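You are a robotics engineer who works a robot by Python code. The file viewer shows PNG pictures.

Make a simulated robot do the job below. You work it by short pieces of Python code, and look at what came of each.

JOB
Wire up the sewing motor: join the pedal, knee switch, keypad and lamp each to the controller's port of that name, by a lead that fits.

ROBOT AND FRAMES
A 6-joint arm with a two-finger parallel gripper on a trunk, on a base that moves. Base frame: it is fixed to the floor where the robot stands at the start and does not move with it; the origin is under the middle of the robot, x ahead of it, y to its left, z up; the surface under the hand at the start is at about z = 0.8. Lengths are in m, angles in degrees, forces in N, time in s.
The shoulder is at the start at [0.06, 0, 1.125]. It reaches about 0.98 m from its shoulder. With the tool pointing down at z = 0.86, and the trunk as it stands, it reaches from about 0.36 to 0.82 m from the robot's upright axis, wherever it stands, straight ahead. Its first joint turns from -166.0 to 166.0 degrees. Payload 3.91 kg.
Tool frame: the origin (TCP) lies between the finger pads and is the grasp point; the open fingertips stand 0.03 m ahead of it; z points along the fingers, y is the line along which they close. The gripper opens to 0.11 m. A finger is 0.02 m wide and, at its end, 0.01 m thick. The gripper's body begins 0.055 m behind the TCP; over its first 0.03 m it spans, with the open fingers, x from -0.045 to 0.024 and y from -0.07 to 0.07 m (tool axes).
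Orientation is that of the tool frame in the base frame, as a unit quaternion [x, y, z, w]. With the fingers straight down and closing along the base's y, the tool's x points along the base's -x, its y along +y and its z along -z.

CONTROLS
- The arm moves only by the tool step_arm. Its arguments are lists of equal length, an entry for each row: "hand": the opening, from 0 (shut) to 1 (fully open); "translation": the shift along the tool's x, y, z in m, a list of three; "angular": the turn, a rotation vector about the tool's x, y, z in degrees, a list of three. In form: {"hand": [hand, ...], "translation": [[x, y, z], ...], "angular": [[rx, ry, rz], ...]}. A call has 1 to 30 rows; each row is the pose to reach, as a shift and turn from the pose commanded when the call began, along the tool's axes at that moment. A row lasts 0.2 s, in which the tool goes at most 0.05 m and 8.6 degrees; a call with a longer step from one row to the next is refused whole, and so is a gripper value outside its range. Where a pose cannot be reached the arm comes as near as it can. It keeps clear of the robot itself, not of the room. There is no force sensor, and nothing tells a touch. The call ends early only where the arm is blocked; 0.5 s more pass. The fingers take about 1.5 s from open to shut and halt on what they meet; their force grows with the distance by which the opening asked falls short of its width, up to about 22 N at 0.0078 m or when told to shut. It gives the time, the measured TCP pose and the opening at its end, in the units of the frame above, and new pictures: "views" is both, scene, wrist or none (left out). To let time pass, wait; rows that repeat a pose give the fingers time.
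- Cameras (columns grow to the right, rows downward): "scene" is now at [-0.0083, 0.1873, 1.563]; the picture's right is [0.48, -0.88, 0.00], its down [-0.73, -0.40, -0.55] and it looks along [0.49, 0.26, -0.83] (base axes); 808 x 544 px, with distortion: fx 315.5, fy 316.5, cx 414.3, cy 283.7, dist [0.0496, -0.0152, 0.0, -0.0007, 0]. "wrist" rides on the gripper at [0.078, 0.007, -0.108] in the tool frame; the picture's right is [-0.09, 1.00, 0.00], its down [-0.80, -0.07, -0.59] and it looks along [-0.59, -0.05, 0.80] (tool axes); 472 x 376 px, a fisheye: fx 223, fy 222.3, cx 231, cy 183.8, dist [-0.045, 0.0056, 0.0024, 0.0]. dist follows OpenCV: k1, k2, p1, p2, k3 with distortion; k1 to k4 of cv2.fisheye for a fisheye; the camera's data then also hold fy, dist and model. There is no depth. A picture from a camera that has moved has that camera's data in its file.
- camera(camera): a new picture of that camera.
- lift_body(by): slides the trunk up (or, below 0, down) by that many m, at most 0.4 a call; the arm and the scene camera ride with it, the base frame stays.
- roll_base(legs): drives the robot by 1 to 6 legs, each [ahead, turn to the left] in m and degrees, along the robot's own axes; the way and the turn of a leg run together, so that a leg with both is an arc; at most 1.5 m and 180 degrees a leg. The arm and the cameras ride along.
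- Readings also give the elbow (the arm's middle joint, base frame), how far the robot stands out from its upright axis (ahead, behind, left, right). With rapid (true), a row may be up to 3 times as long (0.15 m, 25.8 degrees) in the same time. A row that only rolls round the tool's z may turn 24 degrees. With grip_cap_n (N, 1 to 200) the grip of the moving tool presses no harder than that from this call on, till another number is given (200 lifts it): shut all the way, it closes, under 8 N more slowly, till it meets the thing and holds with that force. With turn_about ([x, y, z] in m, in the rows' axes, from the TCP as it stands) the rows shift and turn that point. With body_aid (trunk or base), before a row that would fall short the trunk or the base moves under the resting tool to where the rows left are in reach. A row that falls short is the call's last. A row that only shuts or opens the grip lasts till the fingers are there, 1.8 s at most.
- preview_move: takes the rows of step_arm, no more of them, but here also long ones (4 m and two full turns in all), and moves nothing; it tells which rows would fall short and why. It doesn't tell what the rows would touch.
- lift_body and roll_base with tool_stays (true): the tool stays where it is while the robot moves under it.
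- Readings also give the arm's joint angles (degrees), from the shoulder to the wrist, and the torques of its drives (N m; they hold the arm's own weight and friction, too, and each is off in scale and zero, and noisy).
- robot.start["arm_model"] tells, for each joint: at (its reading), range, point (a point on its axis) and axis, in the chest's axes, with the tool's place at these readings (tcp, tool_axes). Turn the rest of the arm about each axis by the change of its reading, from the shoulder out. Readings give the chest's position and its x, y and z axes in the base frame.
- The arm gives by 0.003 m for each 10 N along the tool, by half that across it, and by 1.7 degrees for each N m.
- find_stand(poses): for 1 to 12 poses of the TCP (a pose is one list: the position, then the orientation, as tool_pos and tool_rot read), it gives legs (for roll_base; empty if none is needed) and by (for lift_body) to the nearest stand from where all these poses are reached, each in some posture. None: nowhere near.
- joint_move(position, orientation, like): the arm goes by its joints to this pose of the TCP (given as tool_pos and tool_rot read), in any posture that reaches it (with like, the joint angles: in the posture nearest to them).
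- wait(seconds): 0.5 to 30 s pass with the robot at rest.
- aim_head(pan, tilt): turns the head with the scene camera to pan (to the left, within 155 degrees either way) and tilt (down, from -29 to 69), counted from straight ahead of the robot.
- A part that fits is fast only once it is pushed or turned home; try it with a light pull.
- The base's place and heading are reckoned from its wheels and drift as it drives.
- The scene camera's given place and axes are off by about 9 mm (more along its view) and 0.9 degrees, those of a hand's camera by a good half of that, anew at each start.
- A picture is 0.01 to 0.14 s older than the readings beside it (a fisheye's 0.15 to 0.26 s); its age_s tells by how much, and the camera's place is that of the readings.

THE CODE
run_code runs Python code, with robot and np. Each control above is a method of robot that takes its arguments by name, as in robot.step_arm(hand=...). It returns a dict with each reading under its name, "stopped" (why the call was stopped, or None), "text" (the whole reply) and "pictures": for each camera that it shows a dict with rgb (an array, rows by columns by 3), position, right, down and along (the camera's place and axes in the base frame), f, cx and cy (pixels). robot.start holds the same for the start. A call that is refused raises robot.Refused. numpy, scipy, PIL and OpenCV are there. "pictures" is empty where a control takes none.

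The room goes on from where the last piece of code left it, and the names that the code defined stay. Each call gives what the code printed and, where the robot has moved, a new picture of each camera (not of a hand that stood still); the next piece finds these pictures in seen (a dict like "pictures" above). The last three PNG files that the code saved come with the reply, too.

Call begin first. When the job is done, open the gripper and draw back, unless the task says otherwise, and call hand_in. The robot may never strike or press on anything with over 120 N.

Request:
begin()

```text
The code runs in /workdir/runs/start0.
time_s: 0.0
tool_pos: [0.3305, 0.2736, 1.1876]
tool_rot: [0.0, 1.0, 0.0, 0.0]
opening: 0.11
joint angles: [-45.3, -0.1, 0.0, 116.7, 0.0, 63.4, 45.3]
joint torques: [0.6, -9.52, -0.13, -7.85, -0.03, 0.03, 0.11]
elbow: [0.0858, 0.0289, 1.5263]
trunk travel left (down, up): [-0.55, 0.06]
robot x, y, heading: [0.0008, -0.0008, 0.1]
stands out: [0.387, 0.26, 0.344, 0.263]
chest position: [0.0003, -0.0002, 1.1245]
chest axes: [[1.0, 0.0, 0.0], [0.0, 1.0, 0.0], [0.0, 0.0, 1.0]]
head pan, tilt: [28.6, 56.4]
at 0 s; pictures: scene, wrist
```

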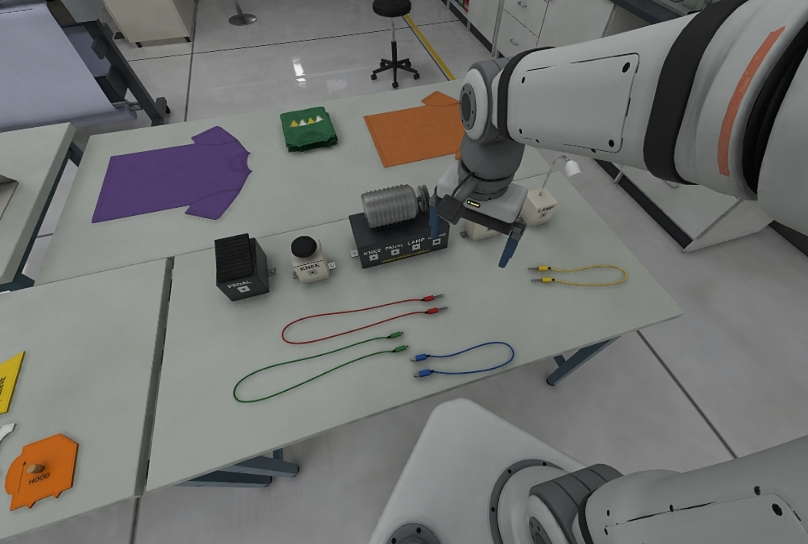

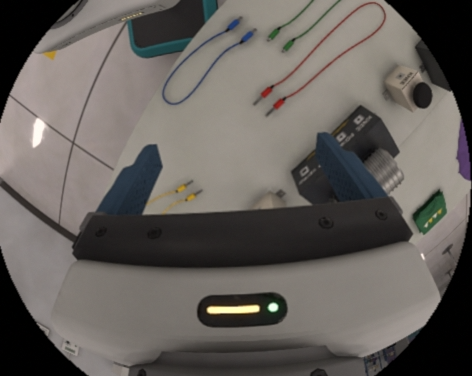

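```python
import numpy as np, cv2, os
from PIL import Image
s=robot.start
for k,v in s.items():
    if k=='pictures':
        for c,p in v.items():
            print(c,{kk:(vv if kk!='rgb' else vv.shape) for kk,vv in p.items()})
    else: print(k,v)
im=s['pictures']['scene']['rgb']
def zoom(im,x0,y0,x1,y1,k,name):
    c=im[y0:y1,x0:x1]
    c=cv2.resize(c,None,fx=k,fy=k,interpolation=cv2.INTER_CUBIC)
    Image.fromarray(c).save(name)
zoom(im,190,140,660,420,3,'z1.png')
zoom(s['pictures']['wrist']['rgb'],120,0,472,240,3,'z2.png')
```

```text
stopped None
text time_s: 0.0
tool_pos: [0.3305, 0.2736, 1.1876]
tool_rot: [0.0, 1.0, 0.0, 0.0]
opening: 0.11
joint angles: [-45.3, -0.1, 0.0, 116.7, 0.0, 63.4, 45.3]
joint torques: [0.6, -9.52, -0.13, -7.85, -0.03, 0.03, 0.11]
elbow: [0.0858, 0.0289, 1.5263]
trunk travel left (down, up): [-0.55, 0.06]
robot x, y, heading: [0.0008, -0.0008, 0.1]
stands out: [0.387, 0.26, 0.344, 0.263]
chest position: [0.0003, -0.0002, 1.1245]
chest axes: [[1.0, 0.0, 0.0], [0.0, 1.0, 0.0], [0.0, 0.0, 1.0]]
head pan, tilt: [28.6, 56.4]
time_s 0.0
tool_pos [0.3305, 0.2736, 1.1876]
tool_rot [0.0, 1.0, 0.0, 0.0]
opening 0.11
joint angles [-45.3, -0.1, 0.0, 116.7, 0.0, 63.4, 45.3]
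joint torques [0.6, -9.52, -0.13, -7.85, -0.03, 0.03, 0.11]
elbow [0.0858, 0.0289, 1.5263]
trunk travel left (down, up) [-0.55, 0.06]
robot x, y, heading [0.0008, -0.0008, 0.1]
stands out [0.387, 0.26, 0.344, 0.263]
chest position [0.0003, -0.0002, 1.1245]
chest axes [[1.0, 0.0, 0.0], [0.0, 1.0, 0.0], [0.0, 0.0, 1.0]]
head pan, tilt [28.6, 56.4]
scene {'position': array([-0.0083,  0.1873,  1.563 ]), 'right': array([ 0.4791, -0.8778,  0.    ]), 'down': array([-0.7315, -0.3993, -0.5528]), 'along': array([ 0.4852,  0.2648, -0.8333]), 'f': 315.5, 'cx': 414.3, 'cy': 283.7, 'fy': 316.5, 'dist': array([ 0.0496, -0.0152,  0.    , -0.0007,  0.    ]), 'model': 'radial', 'age_s': 0.018, 'rgb': (544, 808, 3)}
wrist {'position': array([0.2532, 0.2798, 1.2965]), 'right': array([ 0.0884,  0.9961, -0.0012]), 'down': array([ 0.8015, -0.0705,  0.5937]), 'along': array([ 0.5913, -0.0535, -0.8046]), 'f': 223.0, 'cx': 231.0, 'cy': 183.8, 'fy': 222.3, 'dist': array([-0.045 ,  0.0056,  0.0024,  0.    ]), 'model': 'fisheye', 'age_s': 0.192, 'rgb': (376, 472, 3)}
arm_model {'at': [-45.29, -0.06, 0.0, 116.71, 0.0, 63.36, 45.28], 'range': [[-164.0, 164.0], [-84.0, 118.0], [0.0, 0.0], [2.0, 147.0], [-164.0, 164.0], [-115.0, 115.0], [-172.0, 172.0]], 'point': [[0.06, 0.0, -0.1598], [0.06, -0.0001, 0.0002], [0.0599, -0.0002, 0.1202], [0.0862, 0.0265, 0.4002], [0.1726, 0.1137, 0.3809], [0.3308, 0.2735, 0.2681], [0.3308, 0.2735, 0.1981]], 'axis': [[0.0, 0.0, -1.0], [-0.7106, 0.7036, 0.0], [0.0, 0.0, 0.0], [-0.7106, 0.7036, 0.0], [0.6289, 0.6352, -0.4484], [-0.7106, 0.7036, 0.0], [0.0, 0.0, -1.0]], 'slides': [False, False, False, False, False, False, False], 'tcp': [0.3308, 0.2735, 0.0631], 'tool_axes': [[-1.0, -0.0001, 0.0], [-0.0001, 1.0, 0.0], [0.0, 0.0, -1.0]]}
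at 0 s; pictures: z1.png, z2.png
```

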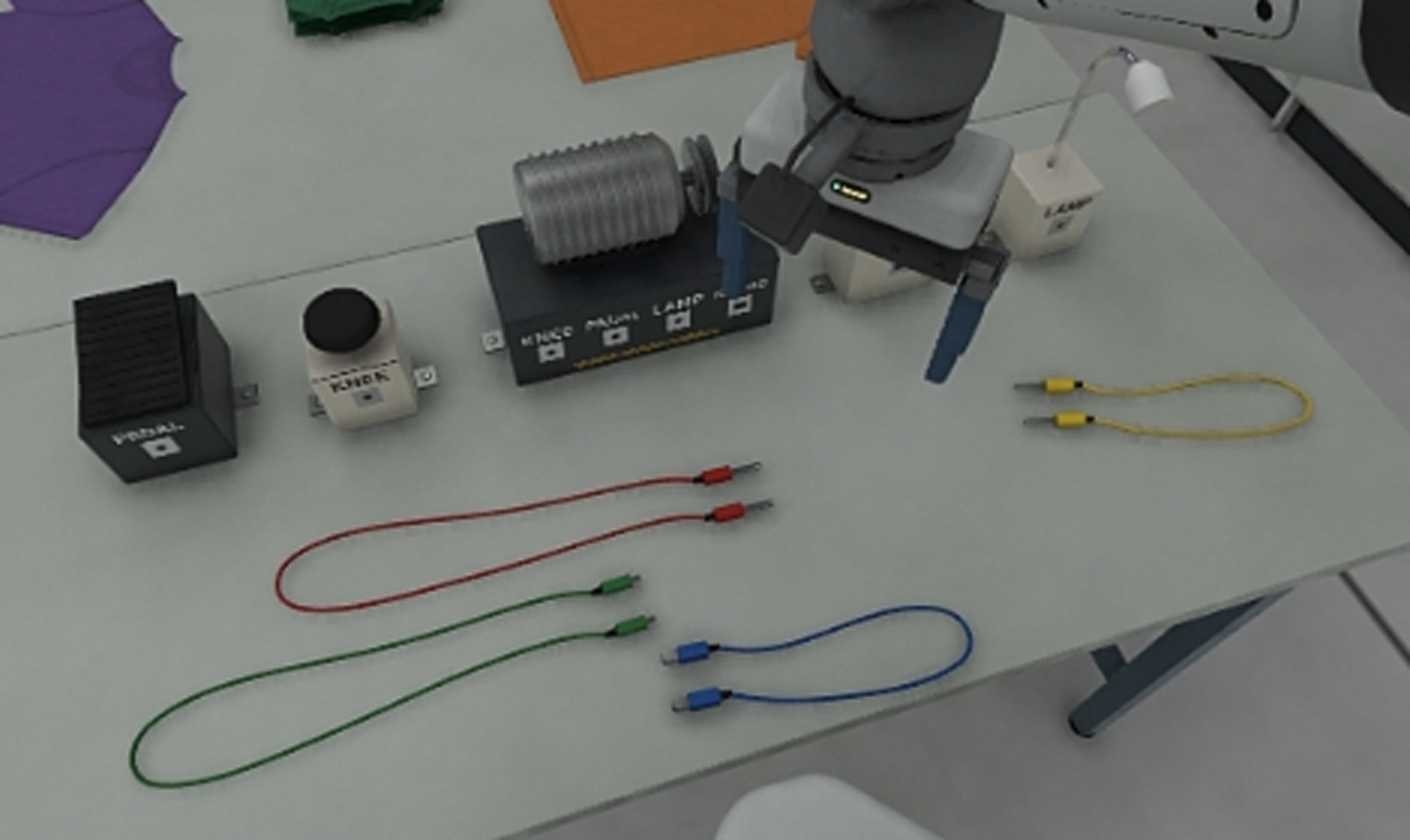

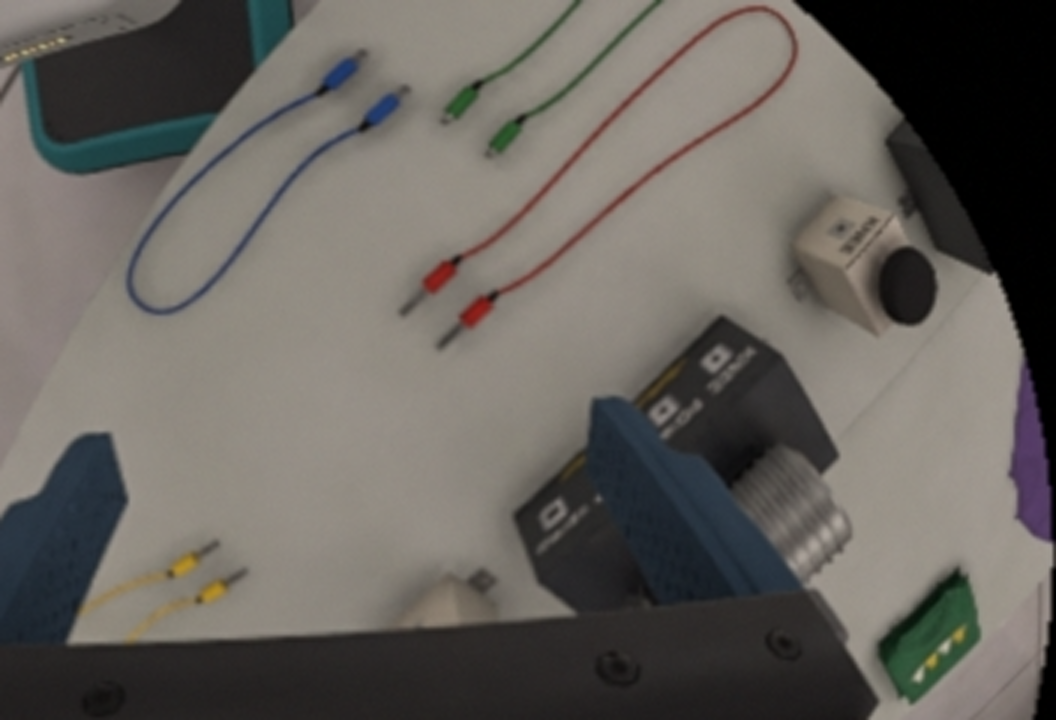

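```python
from scipy.spatial.transform import Rotation as Rot
np.set_printoptions(precision=4,suppress=True)
def Kof(p): return np.array([[p['f'],0,p['cx']],[0,p['fy'],p['cy']],[0,0,1.]])
def Rof(p):
    M=np.stack([p['right'],p['down'],p['along']],1)
    u,_,vt=np.linalg.svd(M); return u@vt
def nrm(p,uv):
    uv=np.array(uv,float).reshape(-1,1,2)
    if p['model']=='fisheye':
        x=(uv[:,0,0]-p['cx'])/p['f']; y=(uv[:,0,1]-p['cy'])/p['fy']
        td=np.hypot(x,y); t=td.copy(); k=p['dist']
        for i in range(20):
            t=td/(1+k[0]*t**2+k[1]*t**4+k[2]*t**6+k[3]*t**8)
        s=np.sin(t)/np.maximum(td,1e-9)
        return np.stack([x*s,y*s,np.cos(t)],1)
    n=cv2.undistortPoints(uv,Kof(p),np.array(p['dist'])).reshape(-1,2)
    d=np.c_[n,np.ones(len(n))]; return d/np.linalg.norm(d,axis=1,keepdims=True)
def ray(p,uv): return nrm(p,uv)@Rof(p).T
def onz(p,uv,z):
    d=ray(p,uv); t=(z-p['position'][2])/d[:,2]; return p['position']+d*t[:,None]
def projc(p,X):
    if p['model']=='fisheye':
        r=np.hypot(X[:,0],X[:,1]); t=np.arctan2(r,X[:,2]); k=p['dist']
        td=t*(1+k[0]*t**2+k[1]*t**4+k[2]*t**6+k[3]*t**8); s=td/np.maximum(r,1e-12)
        return np.stack([p['f']*X[:,0]*s+p['cx'],p['fy']*X[:,1]*s+p['cy']],1)
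    return cv2.projectPoints(X,np.zeros(3),np.zeros(3),Kof(p),np.array(p['dist']))[0].reshape(-1,2)
def proj(p,P):
    P=np.array(P,float).reshape(-1,3); return projc(p,(P-p['position'])@Rof(p))
def tri(obs):
    A=np.zeros((3,3));b=np.zeros(3)
    for p,uv in obs:
        d=ray(p,uv)[0]; M=np.eye(3)-np.outer(d,d); A+=M; b+=M@p['position']
    X=np.linalg.solve(A,b)
    return X,[np.round(proj(p,X)[0]-uv,1) for p,uv in obs]
S0=s['pictures']['scene'];W0=s['pictures']['wrist']
def zs(u,v): return (190+(u+.5)/3-.5,140+(v+.5)/3-.5)
def zw(u,v): return (120+(u+.5)/3-.5,0+(v+.5)/3-.5)
for n,a,b in [('red1',(716,475),(477,311)),('red2',(728,513),(440,276)),('g1',(616,585),(505,137)),('g2',(632,627),(461,103)),('b1',(692,653),(383,109)),('b2',(703,699),(341,74)),('y1',(1059,385),(213,591)),('y2',(1071,420),(185,564)),('cknee',(551,352),(716,359)),('ckey',(740,305),(553,513)),('knee',(368,397),(841,228))]:
    print(n,tri([(S0,zs(*a)),(W0,zw(*b))]),onz(S0,zs(*a),0.805))
for n,a in [('ctrlL',(519,385)),('ctrlR',(772,322)),('pedL',(127,483)),('pedR',(237,456)),('edge1',(500,838)),('edge2',(1405,548)),('lampL',(1020,260)),('lampR',(1083,243))]:
    print(n,onz(S0,zs(*a),0.8))
```

```text
red1 (array([0.3815, 0.3622, 0.8557]), [array([-1.3, -0.5]), array([-1.8,  0.3])]) [[0.4098 0.3708 0.805 ]]
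red2 (array([0.3582, 0.3386, 0.845 ]), [array([-1.5, -0.4]), array([-1.9,  0.5])]) [[0.3794 0.3428 0.805 ]]
g1 (array([0.2573, 0.3898, 0.839 ]), [array([-1. , -0.5]), array([-1.4,  0.1])]) [[0.2698 0.3962 0.805 ]]
g2 (array([0.2331, 0.3614, 0.8352]), [array([-1.3, -0.6]), array([-1.7,  0.2])]) [[0.2434 0.3649 0.805 ]]
b1 (array([0.2369, 0.309 , 0.8343]), [array([-1.6, -0.5]), array([-1.9,  0.5])]) [[0.2476 0.3098 0.805 ]]
b2 (array([0.2091, 0.2842, 0.8318]), [array([-1.6, -0.4]), array([-1.8,  0.6])]) [[0.2181 0.284  0.805 ]]
y1 (array([0.6607, 0.1226, 0.8007]), [array([-1.2,  1.5]), array([-0.3,  1.8])]) [[0.6639 0.1213 0.805 ]]
y2 (array([0.6266, 0.1009, 0.7989]), [array([-1.4,  1.4]), array([-0.5,  1.8])]) [[0.6283 0.0995 0.805 ]]
cknee (array([0.4003, 0.5347, 0.8997]), [array([0., 0.]), array([0., 0.])]) [[0.4587 0.5845 0.805 ]]
ckey (array([0.4773, 0.3918, 0.9658]), [array([-0.7, -0.6]), array([-1.2, -0.2])]) [[0.607  0.4438 0.805 ]]
knee (array([0.2898, 0.6547, 0.8852]), [array([0.1, 0.2]), array([0.2, 0.2])]) [[0.3256 0.7109 0.805 ]]
ctrlL [[0.4112 0.5925 0.8   ]]
ctrlR [[0.6062 0.4057 0.8   ]]
pedL [[0.1457 0.8446 0.8   ]]
pedR [[0.2152 0.7779 0.8   ]]
edge1 [[0.055  0.3699 0.8   ]]
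edge2 [[ 0.6365 -0.1912  0.8   ]]
lampL [[0.8139 0.2059 0.8   ]]
lampR [[0.871  0.1533 0.8   ]]
at 0 s; pictures: none, as the robot has not moved
```

```python
import time,pickle
TH=np.radians(46.0)
N=np.array([np.cos(TH),np.sin(TH),0]);L=np.array([-np.sin(TH),np.cos(TH),0]);U=np.array([0,0,1.])
def T(n,l,z): return n*N+l*L+z*U
def toT(P): P=np.array(P); return np.stack([P@N,P@L,P@U],-1)
R_down=Rot.from_quat([0,1,0,0])
def ori(yaw,tilt=0,roll=0):
    # yaw: heading (base frame, deg) of tool's -x ; tilt: fingers lean forward along that heading
    return Rot.from_euler('z',yaw,degrees=True)*Rot.from_euler('x',roll,degrees=True)*Rot.from_euler('y',-tilt,degrees=True)*R_down
st={'p':np.array(s['tool_pos']),'R':Rot.from_quat(s['tool_rot']),'hand':1.0,'last':s}
def meas(r=None):
    r=r or st['last']; return np.array(r['tool_pos']),Rot.from_quat(r['tool_rot'])
def rows_to(ways,vmax=0.04,wmax=7.5):
    P=[];p0,R0=st['p'],st['R']
    for p1,R1 in ways:
        rv=(R0.inv()*R1).as_rotvec()
        n=int(max(1,np.ceil(np.linalg.norm(p1-p0)/vmax-1e-6),np.ceil(np.degrees(np.linalg.norm(rv))/wmax-1e-6)))
        for i in range(1,n+1): P.append((p0+(p1-p0)*i/n,R0*Rot.from_rotvec(rv*i/n)))
        p0,R0=p1,R1
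    return P
def rel(P):
    return [st['R'].inv().apply(p-st['p']).tolist() for p,R in P],[np.degrees((st['R'].inv()*R).as_rotvec()).tolist() for p,R in P]
def report(r):
    mp,mR=meas(r)
    print('t',r['time_s'],'T',toT(mp),'err mm',np.round(toT(mp-st['p'])*1000,1),'rot',np.round(toT(np.degrees((mR*st['R'].inv()).as_rotvec())),2),'open',r['opening'],'J',r['joint angles'],'stop',r['stopped'])
def path(ways,hand=None,vmax=0.04,wmax=7.5,quiet=False,**kw):
    if hand is not None: st['hand']=hand
    P=rows_to([(np.array(p,float),R) for p,R in ways],vmax,wmax)
    while P:
        ch,P=P[:30],P[30:]
        tr,an=rel(ch)
        r=robot.step_arm(hand=[st['hand']]*len(ch),translation=tr,angular=an,**kw)
        st['last']=r
        st['p'],st['R']=ch[-1]
        if r['stopped']:
            report(r);print(r['text'])
            st['p'],st['R']=meas(r)
            raise RuntimeError('stopped')
    if not quiet: report(r)
    return r
def goto(p,R=None,hand=None,**kw): return path([(p,R if R is not None else st['R'])],hand,**kw)
def prev(p,R):
    tr,an=rel([(np.array(p),R)])
    return robot.preview_move(hand=[st['hand']],translation=tr,angular=an)['text']
V={}
def snap(name,cam='wrist',w=0.5):
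    if w: st['last']=robot.wait(seconds=w)
    r=robot.camera(camera=cam); p=dict(r['pictures'][cam])
    p['tp'],p['tR']=meas(); p['open']=st['last']['opening']; p['cp'],p['cR']=st['p'].copy(),st['R']
    V[name]=p; return p
def save(p,name,k=3,box=None,gam=1.0):
    im=p['rgb']
    if box: im=im[box[1]:box[3],box[0]:box[2]]
    im=cv2.resize(im,None,fx=k,fy=k,interpolation=cv2.INTER_CUBIC)
    if gam!=1: im=(255*(im/255.)**gam).astype(np.uint8)
    Image.fromarray(im).save(name)
print(ori(46,30).as_matrix())
print(prev(T(0.55,0,1.0),ori(46,30)))
r=goto(T(0.55,0,1.02),ori(46,25))
print(r['text'])
p=snap('a0'); save(p,'z1.png')
print(robot.camera(camera='wrist')['text'])
```

```text
[[-0.6016 -0.7193  0.3473]
 [-0.623   0.6947  0.3597]
 [-0.5     0.     -0.866 ]]
would fall short: row 1 (row 1: the arm can't take that pose from this posture; short by 0.006 m and 1.0 degrees; another posture of the arm reaches the last pose; with body_aid the robot looks for a place from which the rows are in reach)
t 2.0 T [0.551  0.0018 1.02  ] err mm [1.  1.8 0. ] rot [-0.07 -0.2   0.18] open 0.11 J [-52.1, 21.0, 0.0, 123.6, -14.1, 10.7, 19.2] stop None
time_s: 2.0
tool_pos: [0.3815, 0.3976, 1.02]
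tool_rot: [-0.383, 0.898, 0.085, 0.201]
opening: 0.11
joint angles: [-52.1, 21.0, 0.0, 123.6, -14.1, 10.7, 19.2]
joint torques: [0.35, -15.77, -0.11, -6.09, -0.01, -0.51, 0.1]
elbow: [0.1699, 0.141, 1.4839]
joints allow a turn about the tool's z of: [150.0, -190.0]
trunk travel left (down, up): [-0.55, 0.06]
robot x, y, heading: [0.0008, -0.0008, 0.1]
stands out: [0.443, 0.26, 0.457, 0.263]
chest position: [0.0001, -0.0004, 1.1246]
chest axes: [[1.0, -0.0001, 0.0002], [0.0001, 1.0, 0.0001], [-0.0002, -0.0001, 1.0]]
head pan, tilt: [28.6, 56.4]
taken
at 3 s; pictures: scene, wrist, z1.png
```

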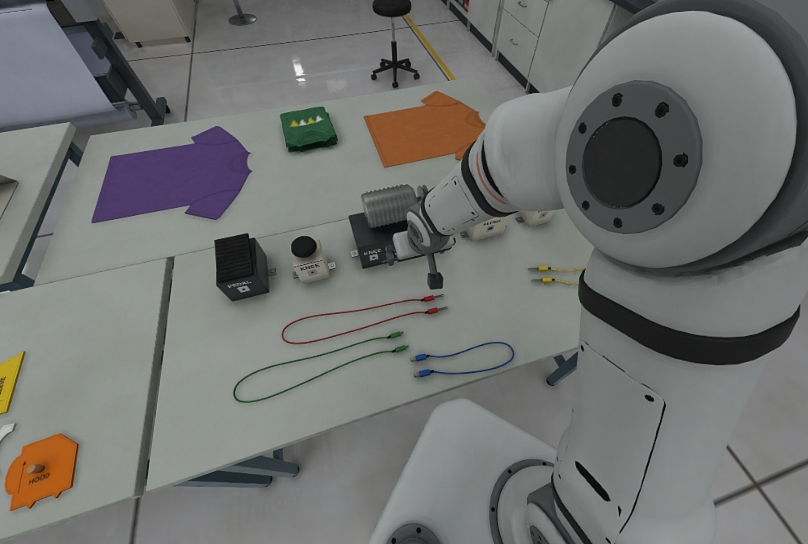

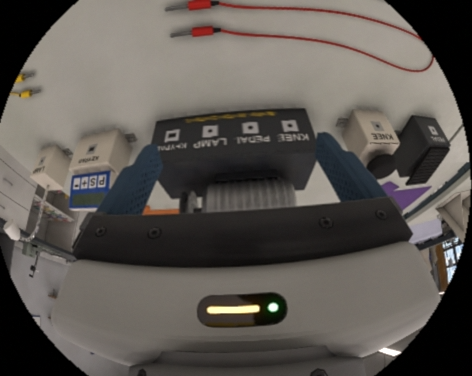

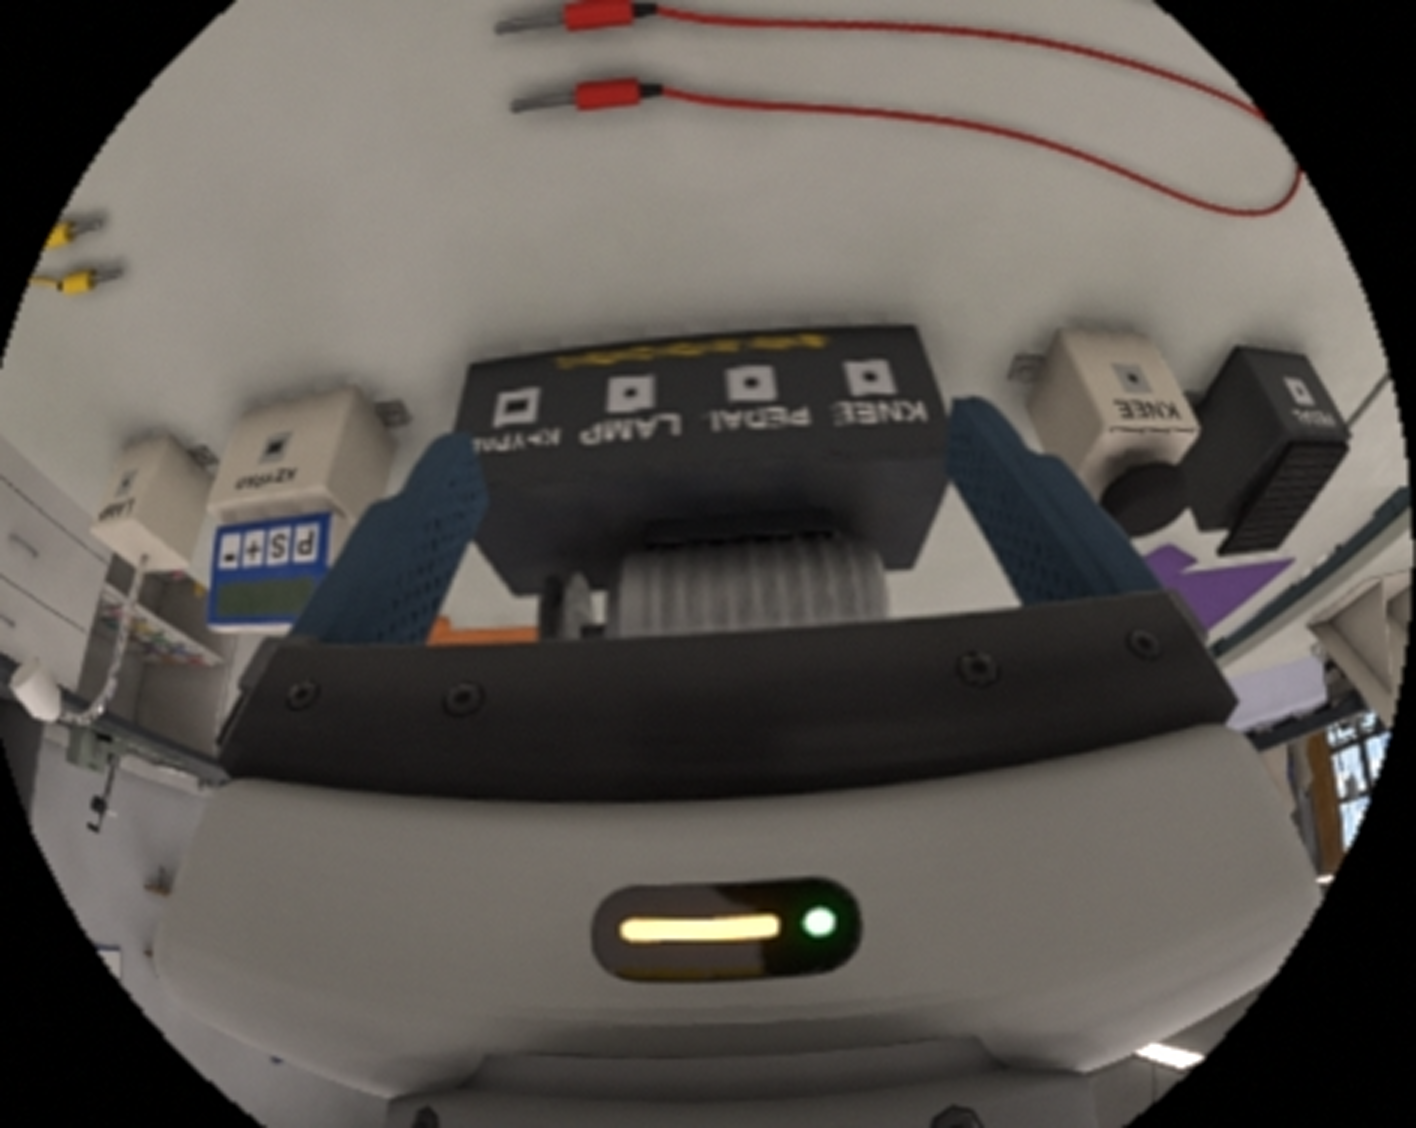

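```python
am=s['arm_model']
AT=np.array(am['at']);PT=np.array(am['point']);AX=np.array(am['axis']);RNG=np.array(am['range'])
def fk(q,chest,pts=False):
    R=np.eye(3);t=np.zeros(3);out=[]
    for i in range(7):
        out.append(R@PT[i]+t+chest)
        if i==2: continue
        Ri=Rot.from_rotvec(AX[i]/np.linalg.norm(AX[i])*np.radians(q[i]-AT[i])).as_matrix()
        t=t+R@(PT[i]-Ri@PT[i]);R=R@Ri
    p=R@np.array(am['tcp'])+t+chest; Rt=R@np.array(am['tool_axes']).T
    if pts: return p,Rot.from_matrix(Rt),np.array(out)
    return p,Rot.from_matrix(Rt)
from scipy.optimize import least_squares
IDX=[0,1,3,4,5,6]
def ik(p,R,q0=None,cz=None):
    q0=np.array(q0 if q0 is not None else st['last']['joint angles'],float)
    ch=np.array([0,0,cz if cz else st['last']['chest position'][2]])
    def f(x):
        q=np.zeros(7);q[IDX]=x;pp,RR=fk(q,ch)
        return np.r_[(pp-p)*5,(RR*R.inv()).as_rotvec()]
    lo=RNG[IDX,0];hi=RNG[IDX,1]
    o=least_squares(f,np.clip(q0[IDX],lo+.01,hi-.01),bounds=(lo,hi))
    q=np.zeros(7);q[IDX]=o.x
    return np.round(q,0),round(np.linalg.norm(o.fun),3)
print(fk(r['joint angles'],np.array(r['chest position']))[0],r['tool_pos'])
for cz in [1.125,1.0,0.9]:
  print('chest',cz)
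  for nm,P,yaw in [('ctrl',T(.69,0,.85),46),('ctrlback',T(.62,0,.85),46),('pedal',T(.69,.45,.85),46),('lamp',T(.69,-.48,.85),46),('red',T(.53,-.02,.82),-44),('green',T(.45,.08,.82),-44),('blue',T(.39,.03,.82),136),('yel',T(.53,-.39,.82),136)]:
    for tilt in [15,30]:
        print(nm,tilt,ik(P,ori(yaw,tilt),[-45,30,0,100,0,40,yaw-46],cz))
```

```text
[0.3809 0.3965 1.0195] [0.3815, 0.3976, 1.02]
chest 1.125
ctrl 15 (array([-50.,  55.,   0.,  89.,  -3.,  21.,   7.]), np.float64(0.0))
ctrl 30 (array([-51.,  53.,   0.,  99.,  47.,  -3., -43.]), np.float64(0.0))
ctrlback 15 (array([-51.,  49.,   0., 104.,  -6.,  12.,  10.]), np.float64(0.0))
ctrlback 30 (array([-51.,  48.,   0., 113.,  13., -11.,  -9.]), np.float64(0.0))
pedal 15 (array([-86.,  90.,   0.,  11., -10.,  67.,  43.]), np.float64(0.012))
pedal 30 (array([-88.,  76.,   0.,  44., -31.,  41.,  63.]), np.float64(0.0))
lamp 15 (array([-10.,  75.,   0.,  44.,  12.,  50., -43.]), np.float64(0.0))
lamp 30 (array([ -7.,  69.,   0.,  60.,  36.,  32., -66.]), np.float64(0.0))
red 15 (array([-55.,  50.,   0., 110., 145., -27., -49.]), np.float64(0.0))
red 30 (array([-60.,  53.,   0., 107., 130., -39., -31.]), np.float64(0.0))
green 15 (array([-69.,  47.,   0., 119., 144., -24., -33.]), np.float64(0.0))
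green 30 (array([-75.,  51.,   0., 114., 136., -39., -21.]), np.float64(0.0))
blue 15 (array([-49.,  44.,   0., 135., -91., -15.,   4.]), np.float64(0.0))
blue 30 (array([-41.,  47.,   0., 134., -93., -30.,  -2.]), np.float64(0.0))
yel 15 (array([  -7.,   62.,    0.,   80., -164.,  -49.,   39.]), np.float64(0.01))
yel 30 (array([  -3.,   68.,    0.,   70., -156.,  -66.,   33.]), np.float64(0.0))
chest 1.0
ctrl 15 (array([-50.,  43.,   0.,  90.,  -2.,  33.,   6.]), np.float64(0.0))
ctrl 30 (array([-51.,  39.,   0., 101., -13.,  10.,  17.]), np.float64(0.0))
ctrlback 15 (array([-51.,  35.,   0., 105.,  -3.,  25.,   7.]), np.float64(0.0))
ctrlback 30 (array([-51.,  32.,   0., 115., -42.,   4.,  46.]), np.float64(0.0))
pedal 15 (array([-86.,  81.,   0.,  11., -10.,  76.,  41.]), np.float64(0.003))
pedal 30 (array([-88.,  65.,   0.,  47., -27.,  48.,  57.]), np.float64(0.0))
lamp 15 (array([-10.,  65.,   0.,  45.,  10.,  58., -41.]), np.float64(0.0))
lamp 30 (array([ -7.,  58.,   0.,  62.,  29.,  40., -58.]), np.float64(0.0))
red 15 (array([-55.,  35.,   0., 112., -24.,  38., 119.]), np.float64(0.0))
red 30 (array([-60.,  38.,   0., 110., 139., -48., -44.]), np.float64(0.0))
green 15 (array([-69.,  31.,   0., 121., -23.,  37., 133.]), np.float64(0.0))
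green 30 (array([-75.,  35.,   0., 117., 145., -49., -33.]), np.float64(0.0))
blue 15 (array([ -49.,   23.,    0.,  138.,   40.,   24., -124.]), np.float64(0.0))
blue 30 (array([ -41.,   26.,    0.,  138.,   61.,   35., -151.]), np.float64(0.0))
yel 15 (array([  -7.,   49.,    0.,   82.,   13.,   59., -137.]), np.float64(0.0))
yel 30 (array([  -3.,   55.,    0.,   73., -158.,  -74.,   37.]), np.float64(0.0))
chest 0.9
ctrl 15 (array([-50.,  35.,   0.,  86.,  -2.,  44.,   5.]), np.float64(0.0))
ctrl 30 (array([-51.,  30.,   0.,  98.,  -6.,  22.,  10.]), np.float64(0.0))
ctrlback 15 (array([-51.,  26.,   0., 101.,  -2.,  38.,   6.]), np.float64(0.0))
ctrlback 30 (array([-51.,  22.,   0., 112.,  -9.,  16.,  13.]), np.float64(0.0))
pedal 15 (array([-86.,  74.,   0.,  11., -10.,  81.,  40.]), np.float64(0.047))
pedal 30 (array([-88.,  60.,   0.,  42., -23.,  57.,  51.]), np.float64(0.0))
lamp 15 (array([-10.,  61.,   0.,  38.,   9.,  70., -39.]), np.float64(0.0))
lamp 30 (array([ -7.,  52.,   0.,  58.,  25.,  49., -52.]), np.float64(0.0))
red 15 (array([-55.,  25.,   0., 109., -19.,  50., 112.]), np.float64(0.0))
red 30 (array([-60.,  28.,   0., 108., 145., -58., -53.]), np.float64(0.0))
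green 15 (array([-69.,  19.,   0., 118., -18.,  50., 126.]), np.float64(0.0))
green 30 (array([-75.,  24.,   0., 115., 150., -60., -41.]), np.float64(0.0))
blue 15 (array([ -49.,    8.,    0.,  135.,   24.,   39., -106.]), np.float64(0.0))
blue 30 (array([ -41.,   11.,    0.,  135.,   44.,   46., -130.]), np.float64(0.0))
yel 15 (array([  -7.,   42.,    0.,   79.,   12.,   69., -135.]), np.float64(0.0))
yel 30 (array([  -3.,   48.,    0.,   71., -158.,  -83.,   41.]), np.float64(0.0))
at 3 s; pictures: none, as the robot has not moved
```

```python
for z in [0.95,0.8,0.5,0.3]: print(z,toT(onz(S0,(462,400),z)),onz(S0,(462,400),z))
r=robot.lift_body(by=-0.1,tool_stays=True); st['last']=r; report(r); print(r['text'])
r=robot.aim_head(pan=35,tilt=66); print(r['text'])
```

```text
0.95 [[0.243  0.0072 0.95  ]] [[0.1636 0.1798 0.95  ]]
0.8 [[ 0.2709 -0.0244  0.8   ]] [[0.2057 0.1779 0.8   ]]
0.5 [[ 0.3267 -0.0875  0.5   ]] [[0.2899 0.1742 0.5   ]]
0.3 [[ 0.3639 -0.1295  0.3   ]] [[0.346  0.1718 0.3   ]]
t 4.6 T [0.5513 0.0016 1.0204] err mm [1.3 1.6 0.4] rot [ 0.07 -0.26 -0.  ] open 0.11 J [-52.1, 11.1, 0.0, 118.4, -6.0, 25.6, 10.9] stop None
time_s: 4.6
tool_pos: [0.3818, 0.3977, 1.0204]
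tool_rot: [-0.381, 0.898, 0.086, 0.201]
opening: 0.11
joint angles: [-52.1, 11.1, 0.0, 118.4, -6.0, 25.6, 10.9]
joint torques: [0.63, -12.88, -0.06, -7.15, -0.16, -0.54, 0.15]
elbow: [0.1324, 0.0904, 1.412]
trunk travel left (down, up): [-0.45, 0.16]
robot x, y, heading: [0.0008, -0.0008, 0.1]
stands out: [0.443, 0.26, 0.457, 0.263]
chest position: [-0.0006, 0.0004, 1.0263]
chest axes: [[1.0, -0.0001, 0.0], [0.0001, 1.0, 0.0], [0.0, 0.0, 1.0]]
head pan, tilt: [28.6, 56.4]
time_s: 5.7
tool_pos: [0.3818, 0.3978, 1.0198]
tool_rot: [-0.381, 0.898, 0.086, 0.2]
opening: 0.11
joint angles: [-52.1, 11.1, 0.0, 118.4, -6.0, 25.6, 10.9]
joint torques: [0.72, -13.45, 0.01, -7.54, -0.05, -0.47, 0.11]
elbow: [0.1324, 0.0904, 1.412]
trunk travel left (down, up): [-0.45, 0.16]
robot x, y, heading: [0.0008, -0.0008, 0.1]
stands out: [0.443, 0.26, 0.457, 0.263]
chest position: [-0.0006, 0.0005, 1.0263]
chest axes: [[1.0, -0.0001, 0.0], [0.0001, 1.0, -0.0001], [0.0, 0.0001, 1.0]]
head pan, tilt: [35.0, 66.0]
at 6 s; pictures: scene, wrist
```

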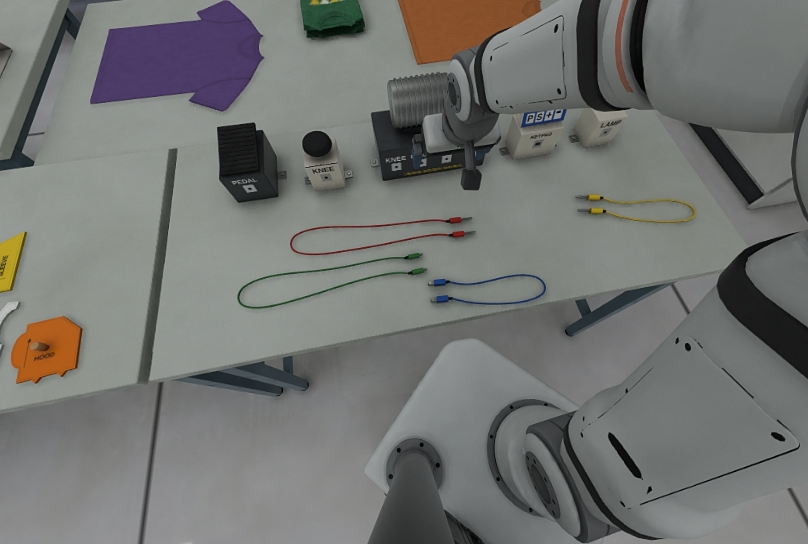

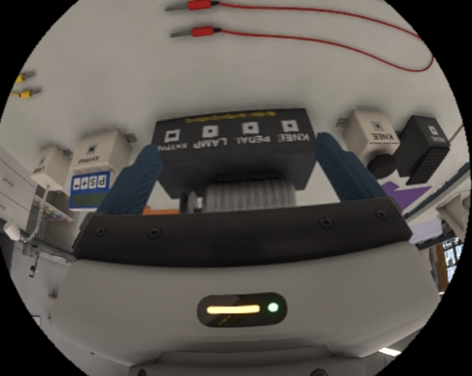

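```python
r=robot.lift_body(by=-0.05,tool_stays=True); st['last']=r; report(r)
r=robot.aim_head(pan=46,tilt=48)
goto(T(0.60,0.0,0.92),ori(46,25))
p=snap('a1'); save(p,'z1.png',3,(0,0,472,230))
goto(T(0.63,0.0,0.88),ori(46,25))
p=snap('a2'); save(p,'z2.png',3,(0,0,472,230))
print(st['last']['chest position'])
```

```text
t 7.1 T [0.5514 0.0017 1.0201] err mm [1.4 1.7 0.1] rot [ 0.07 -0.26 -0.  ] open 0.11 J [-52.1, 7.4, 0.0, 114.3, -4.7, 33.3, 9.4] stop None
t 9.3 T [ 0.5996 -0.0011  0.9175] err mm [-0.4 -1.1 -2.5] rot [ 0.12 -0.16  0.01] open 0.11 J [-51.2, 21.5, 0.0, 112.7, -6.3, 20.8, 10.6] stop None
t 10.6 T [0.6288 0.0011 0.8804] err mm [-1.2  1.1  0.4] rot [ 0.12 -0.16  0.01] open 0.11 J [-50.9, 28.3, 0.0, 108.7, -6.8, 18.0, 10.9] stop None
[0.0008, 0.0008, 0.9766]
at 11 s; pictures: scene, wrist, z1.png, z2.png
```

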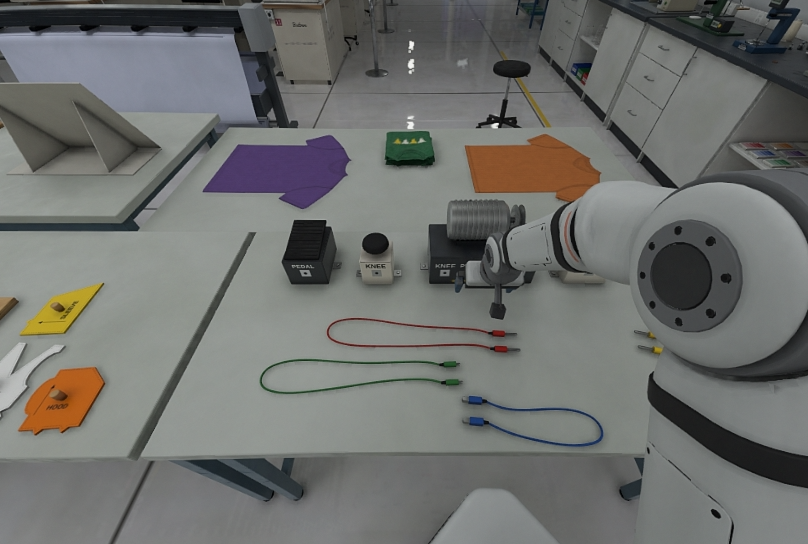

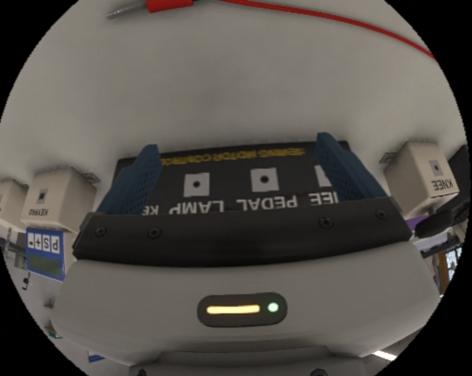

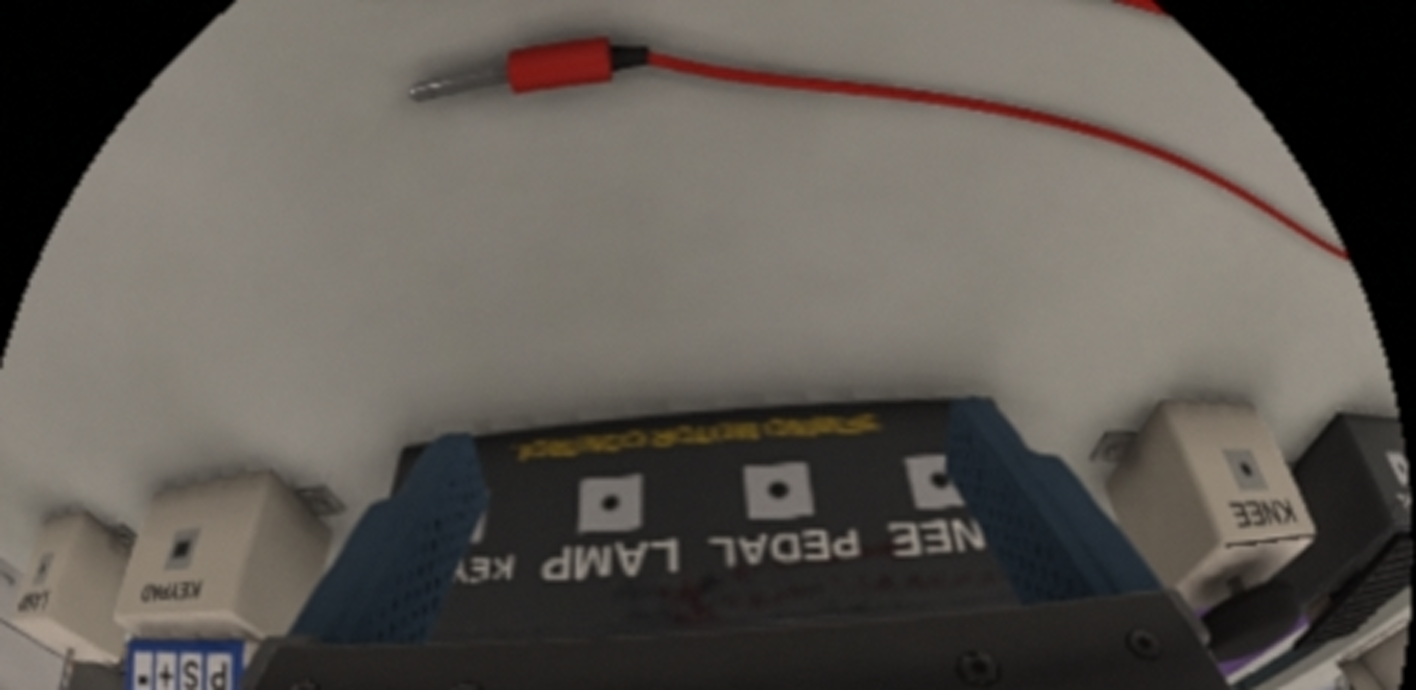

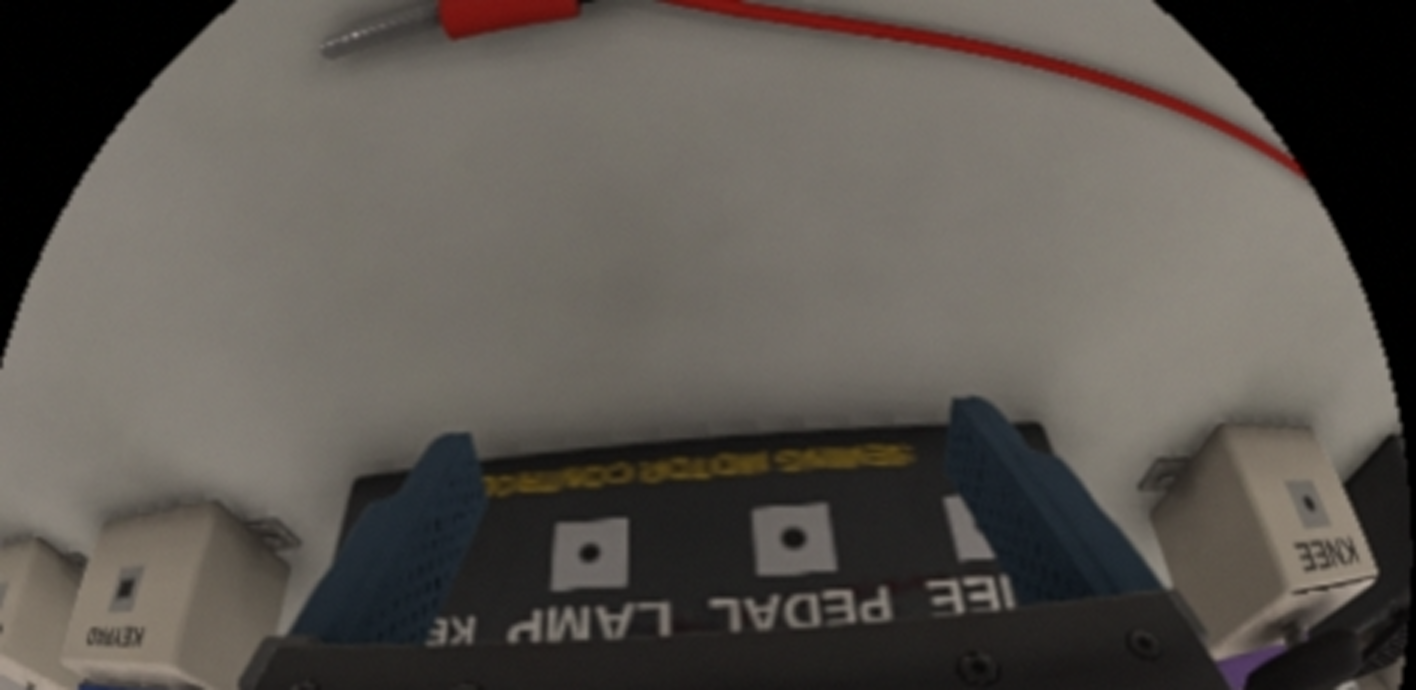

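```python
def camrel(p,which='t'):
    tp,tR=(p['tp'],p['tR']) if which=='t' else (p['cp'],p['cR'])
    return tR.inv().apply(p['position']-tp), np.degrees((tR.inv()*Rot.from_matrix(Rof(p))).as_rotvec())
for k in V:
    print(k,camrel(V[k]),camrel(V[k],'c'),V[k]['age_s'])
for i in range(3):
    r=robot.wait(seconds=0.5); report(r); print(r['joint torques'],r['chest position'])
def z3(u,v,k=3,x0=0,y0=0): return np.array((x0+(u+.5)/k-.5,y0+(v+.5)/k-.5))
for nm,a,b,c in [('cpedal',(751,383),(778,489),(793,538)),('clamp',(631,393),(610,502),(590,552)),('knee',(1133,377),(1246,469),(1309,502)),('key',(277,446),(181,549),(125,587)),('corner',(916,325),(991,399),(1043,423)),('cornerR',(470,364),(401,446),(354,479))]:
    X,e=tri([(V['a0'],z3(*a)),(V['a1'],z3(*b)),(V['a2'],z3(*c))]);print(nm,toT(X),e)
```

```text
a0 (array([ 0.0785,  0.0065, -0.1091]), array([-27.5049, -30.1563,  91.3671])) (array([ 0.0778,  0.008 , -0.1082]), array([-27.7649, -30.3159,  91.3771])) 0.178
a1 (array([ 0.0774,  0.0088, -0.1084]), array([-27.4879, -30.3238,  91.377 ])) (array([ 0.079 ,  0.0075, -0.1062]), array([-27.6944, -30.3747,  91.4282])) 0.198
a2 (array([ 0.0766,  0.0049, -0.108 ]), array([-27.3984, -30.1527,  91.4321])) (array([ 0.0781,  0.0059, -0.1084]), array([-27.6585, -30.3122,  91.4423])) 0.203
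t 11.6 T [0.6287 0.0011 0.8803] err mm [-1.3  1.1  0.3] rot [ 0.07 -0.26 -0.  ] open 0.11 J [-50.9, 28.3, 0.0, 108.8, -6.9, 18.0, 11.0] stop None
[0.61, -18.84, -0.04, -6.95, -0.06, -0.46, 0.1] [0.0008, 0.0008, 0.9766]
t 12.1 T [0.6287 0.0012 0.8803] err mm [-1.3  1.2  0.3] rot [ 0.12 -0.16  0.01] open 0.11 J [-50.9, 28.3, 0.0, 108.8, -6.9, 18.0, 11.0] stop None
[0.65, -18.91, -0.16, -6.88, -0.05, -0.49, 0.1] [0.0008, 0.0008, 0.9766]
t 12.6 T [0.6287 0.0012 0.8803] err mm [-1.3  1.2  0.3] rot [ 0.12 -0.16  0.01] open 0.11 J [-50.9, 28.3, 0.0, 108.8, -6.9, 18.0, 11.0] stop None
[0.54, -18.94, -0.19, -6.88, -0.04, -0.47, 0.12] [0.0008, 0.0008, 0.9766]
cpedal [0.6974 0.0267 0.8424] [array([ 0.2, -0.1]), array([-0.7,  0.3]), array([ 0.6, -0.3])]
clamp [ 0.6976 -0.038   0.8424] [array([-0.1, -0.1]), array([-0.5,  0.2]), array([ 0.7, -0.1])]
knee [0.6922 0.2658 0.8447] [array([0.1, 0. ]), array([-0.3, -0.2]), array([0.2, 0.1])]
key [ 0.6942 -0.2715  0.8453] [array([-0.2, -0.3]), array([ 0. , -0.2]), array([0.3, 0.6])]
corner [0.6967 0.129  0.8006] [array([ 0. , -0.1]), array([ 0.1, -0.1]), array([-0.2,  0.2])]
cornerR [ 0.698 -0.139  0.801] [array([-0.2, -0.4]), array([-0.1,  0.5]), array([ 0.4, -0. ])]
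at 13 s; pictures: scene, wrist
```

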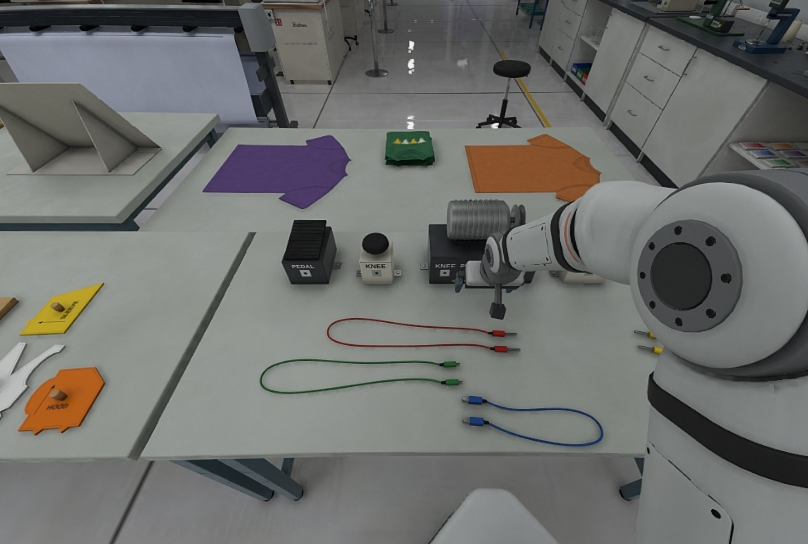

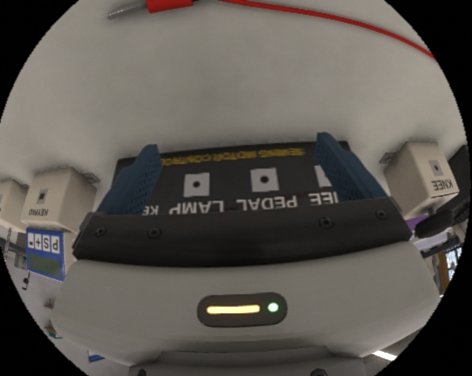

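```python
for nm,a,b in [('lamphead',(1147,85),(38,690)),('lampbase',(1053,165),(145,562)),('lampport',(1061,225),(126,483)),('pedport',(161,447),(1297,391)),('kneeknob',(341,320),(1145,497))]:
    X,e=tri([(S0,zs(*a)),(V['a0'],z3(*b))]);print(nm,toT(X),e)
goto(T(0.62,0.10,0.90),ori(46,25)); snap('a3')
goto(T(0.63,0.266,0.885),ori(46,25)); p=snap('a4'); save(p,'z1.png',3,(0,0,472,230))
goto(T(0.63,0.44,0.885),ori(46,25)); p=snap('a5'); save(p,'z2.png',3,(0,0,472,230))
save(V['a3'],'z0.png',3,(0,0,472,230))
```

```text
lamphead [ 0.6917 -0.4796  1.0236] [array([0.8, 1. ]), array([0.9, 1.1])]
lampbase [ 0.7669 -0.4831  0.8766] [array([-0.1, -0.2]), array([-0.2, -0.2])]
lampport [ 0.7209 -0.4871  0.8279] [array([0.4, 0.8]), array([0.5, 1. ])]
pedport [0.6879 0.4283 0.8564] [array([0.2, 2.2]), array([-0.5,  2.5])]
kneeknob [0.7281 0.2552 0.9174] [array([-0.5,  3. ]), array([-1.8,  3.9])]
t 13.7 T [0.6201 0.0997 0.9001] err mm [ 0.1 -0.3  0.1] rot [-0.03 -0.22 -0.03] open 0.11 J [-62.3, 27.5, 0.0, 106.2, -18.1, 23.2, 31.6] stop None
t 15.6 T [0.6295 0.2684 0.8848] err mm [-0.5  2.4 -0.2] rot [-0.18 -0.01 -0.11] open 0.11 J [-78.0, 37.8, 0.0, 90.2, -24.8, 32.8, 50.7] stop None
t 17.5 T [0.6305 0.4416 0.8827] err mm [ 0.5  1.6 -2.3] rot [-0.15 -0.17  0.05] open 0.11 J [-90.1, 53.6, 0.0, 60.1, -22.8, 50.1, 56.4] stop None
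at 18 s; pictures: scene, wrist, z1.png, z2.png, z0.png
```

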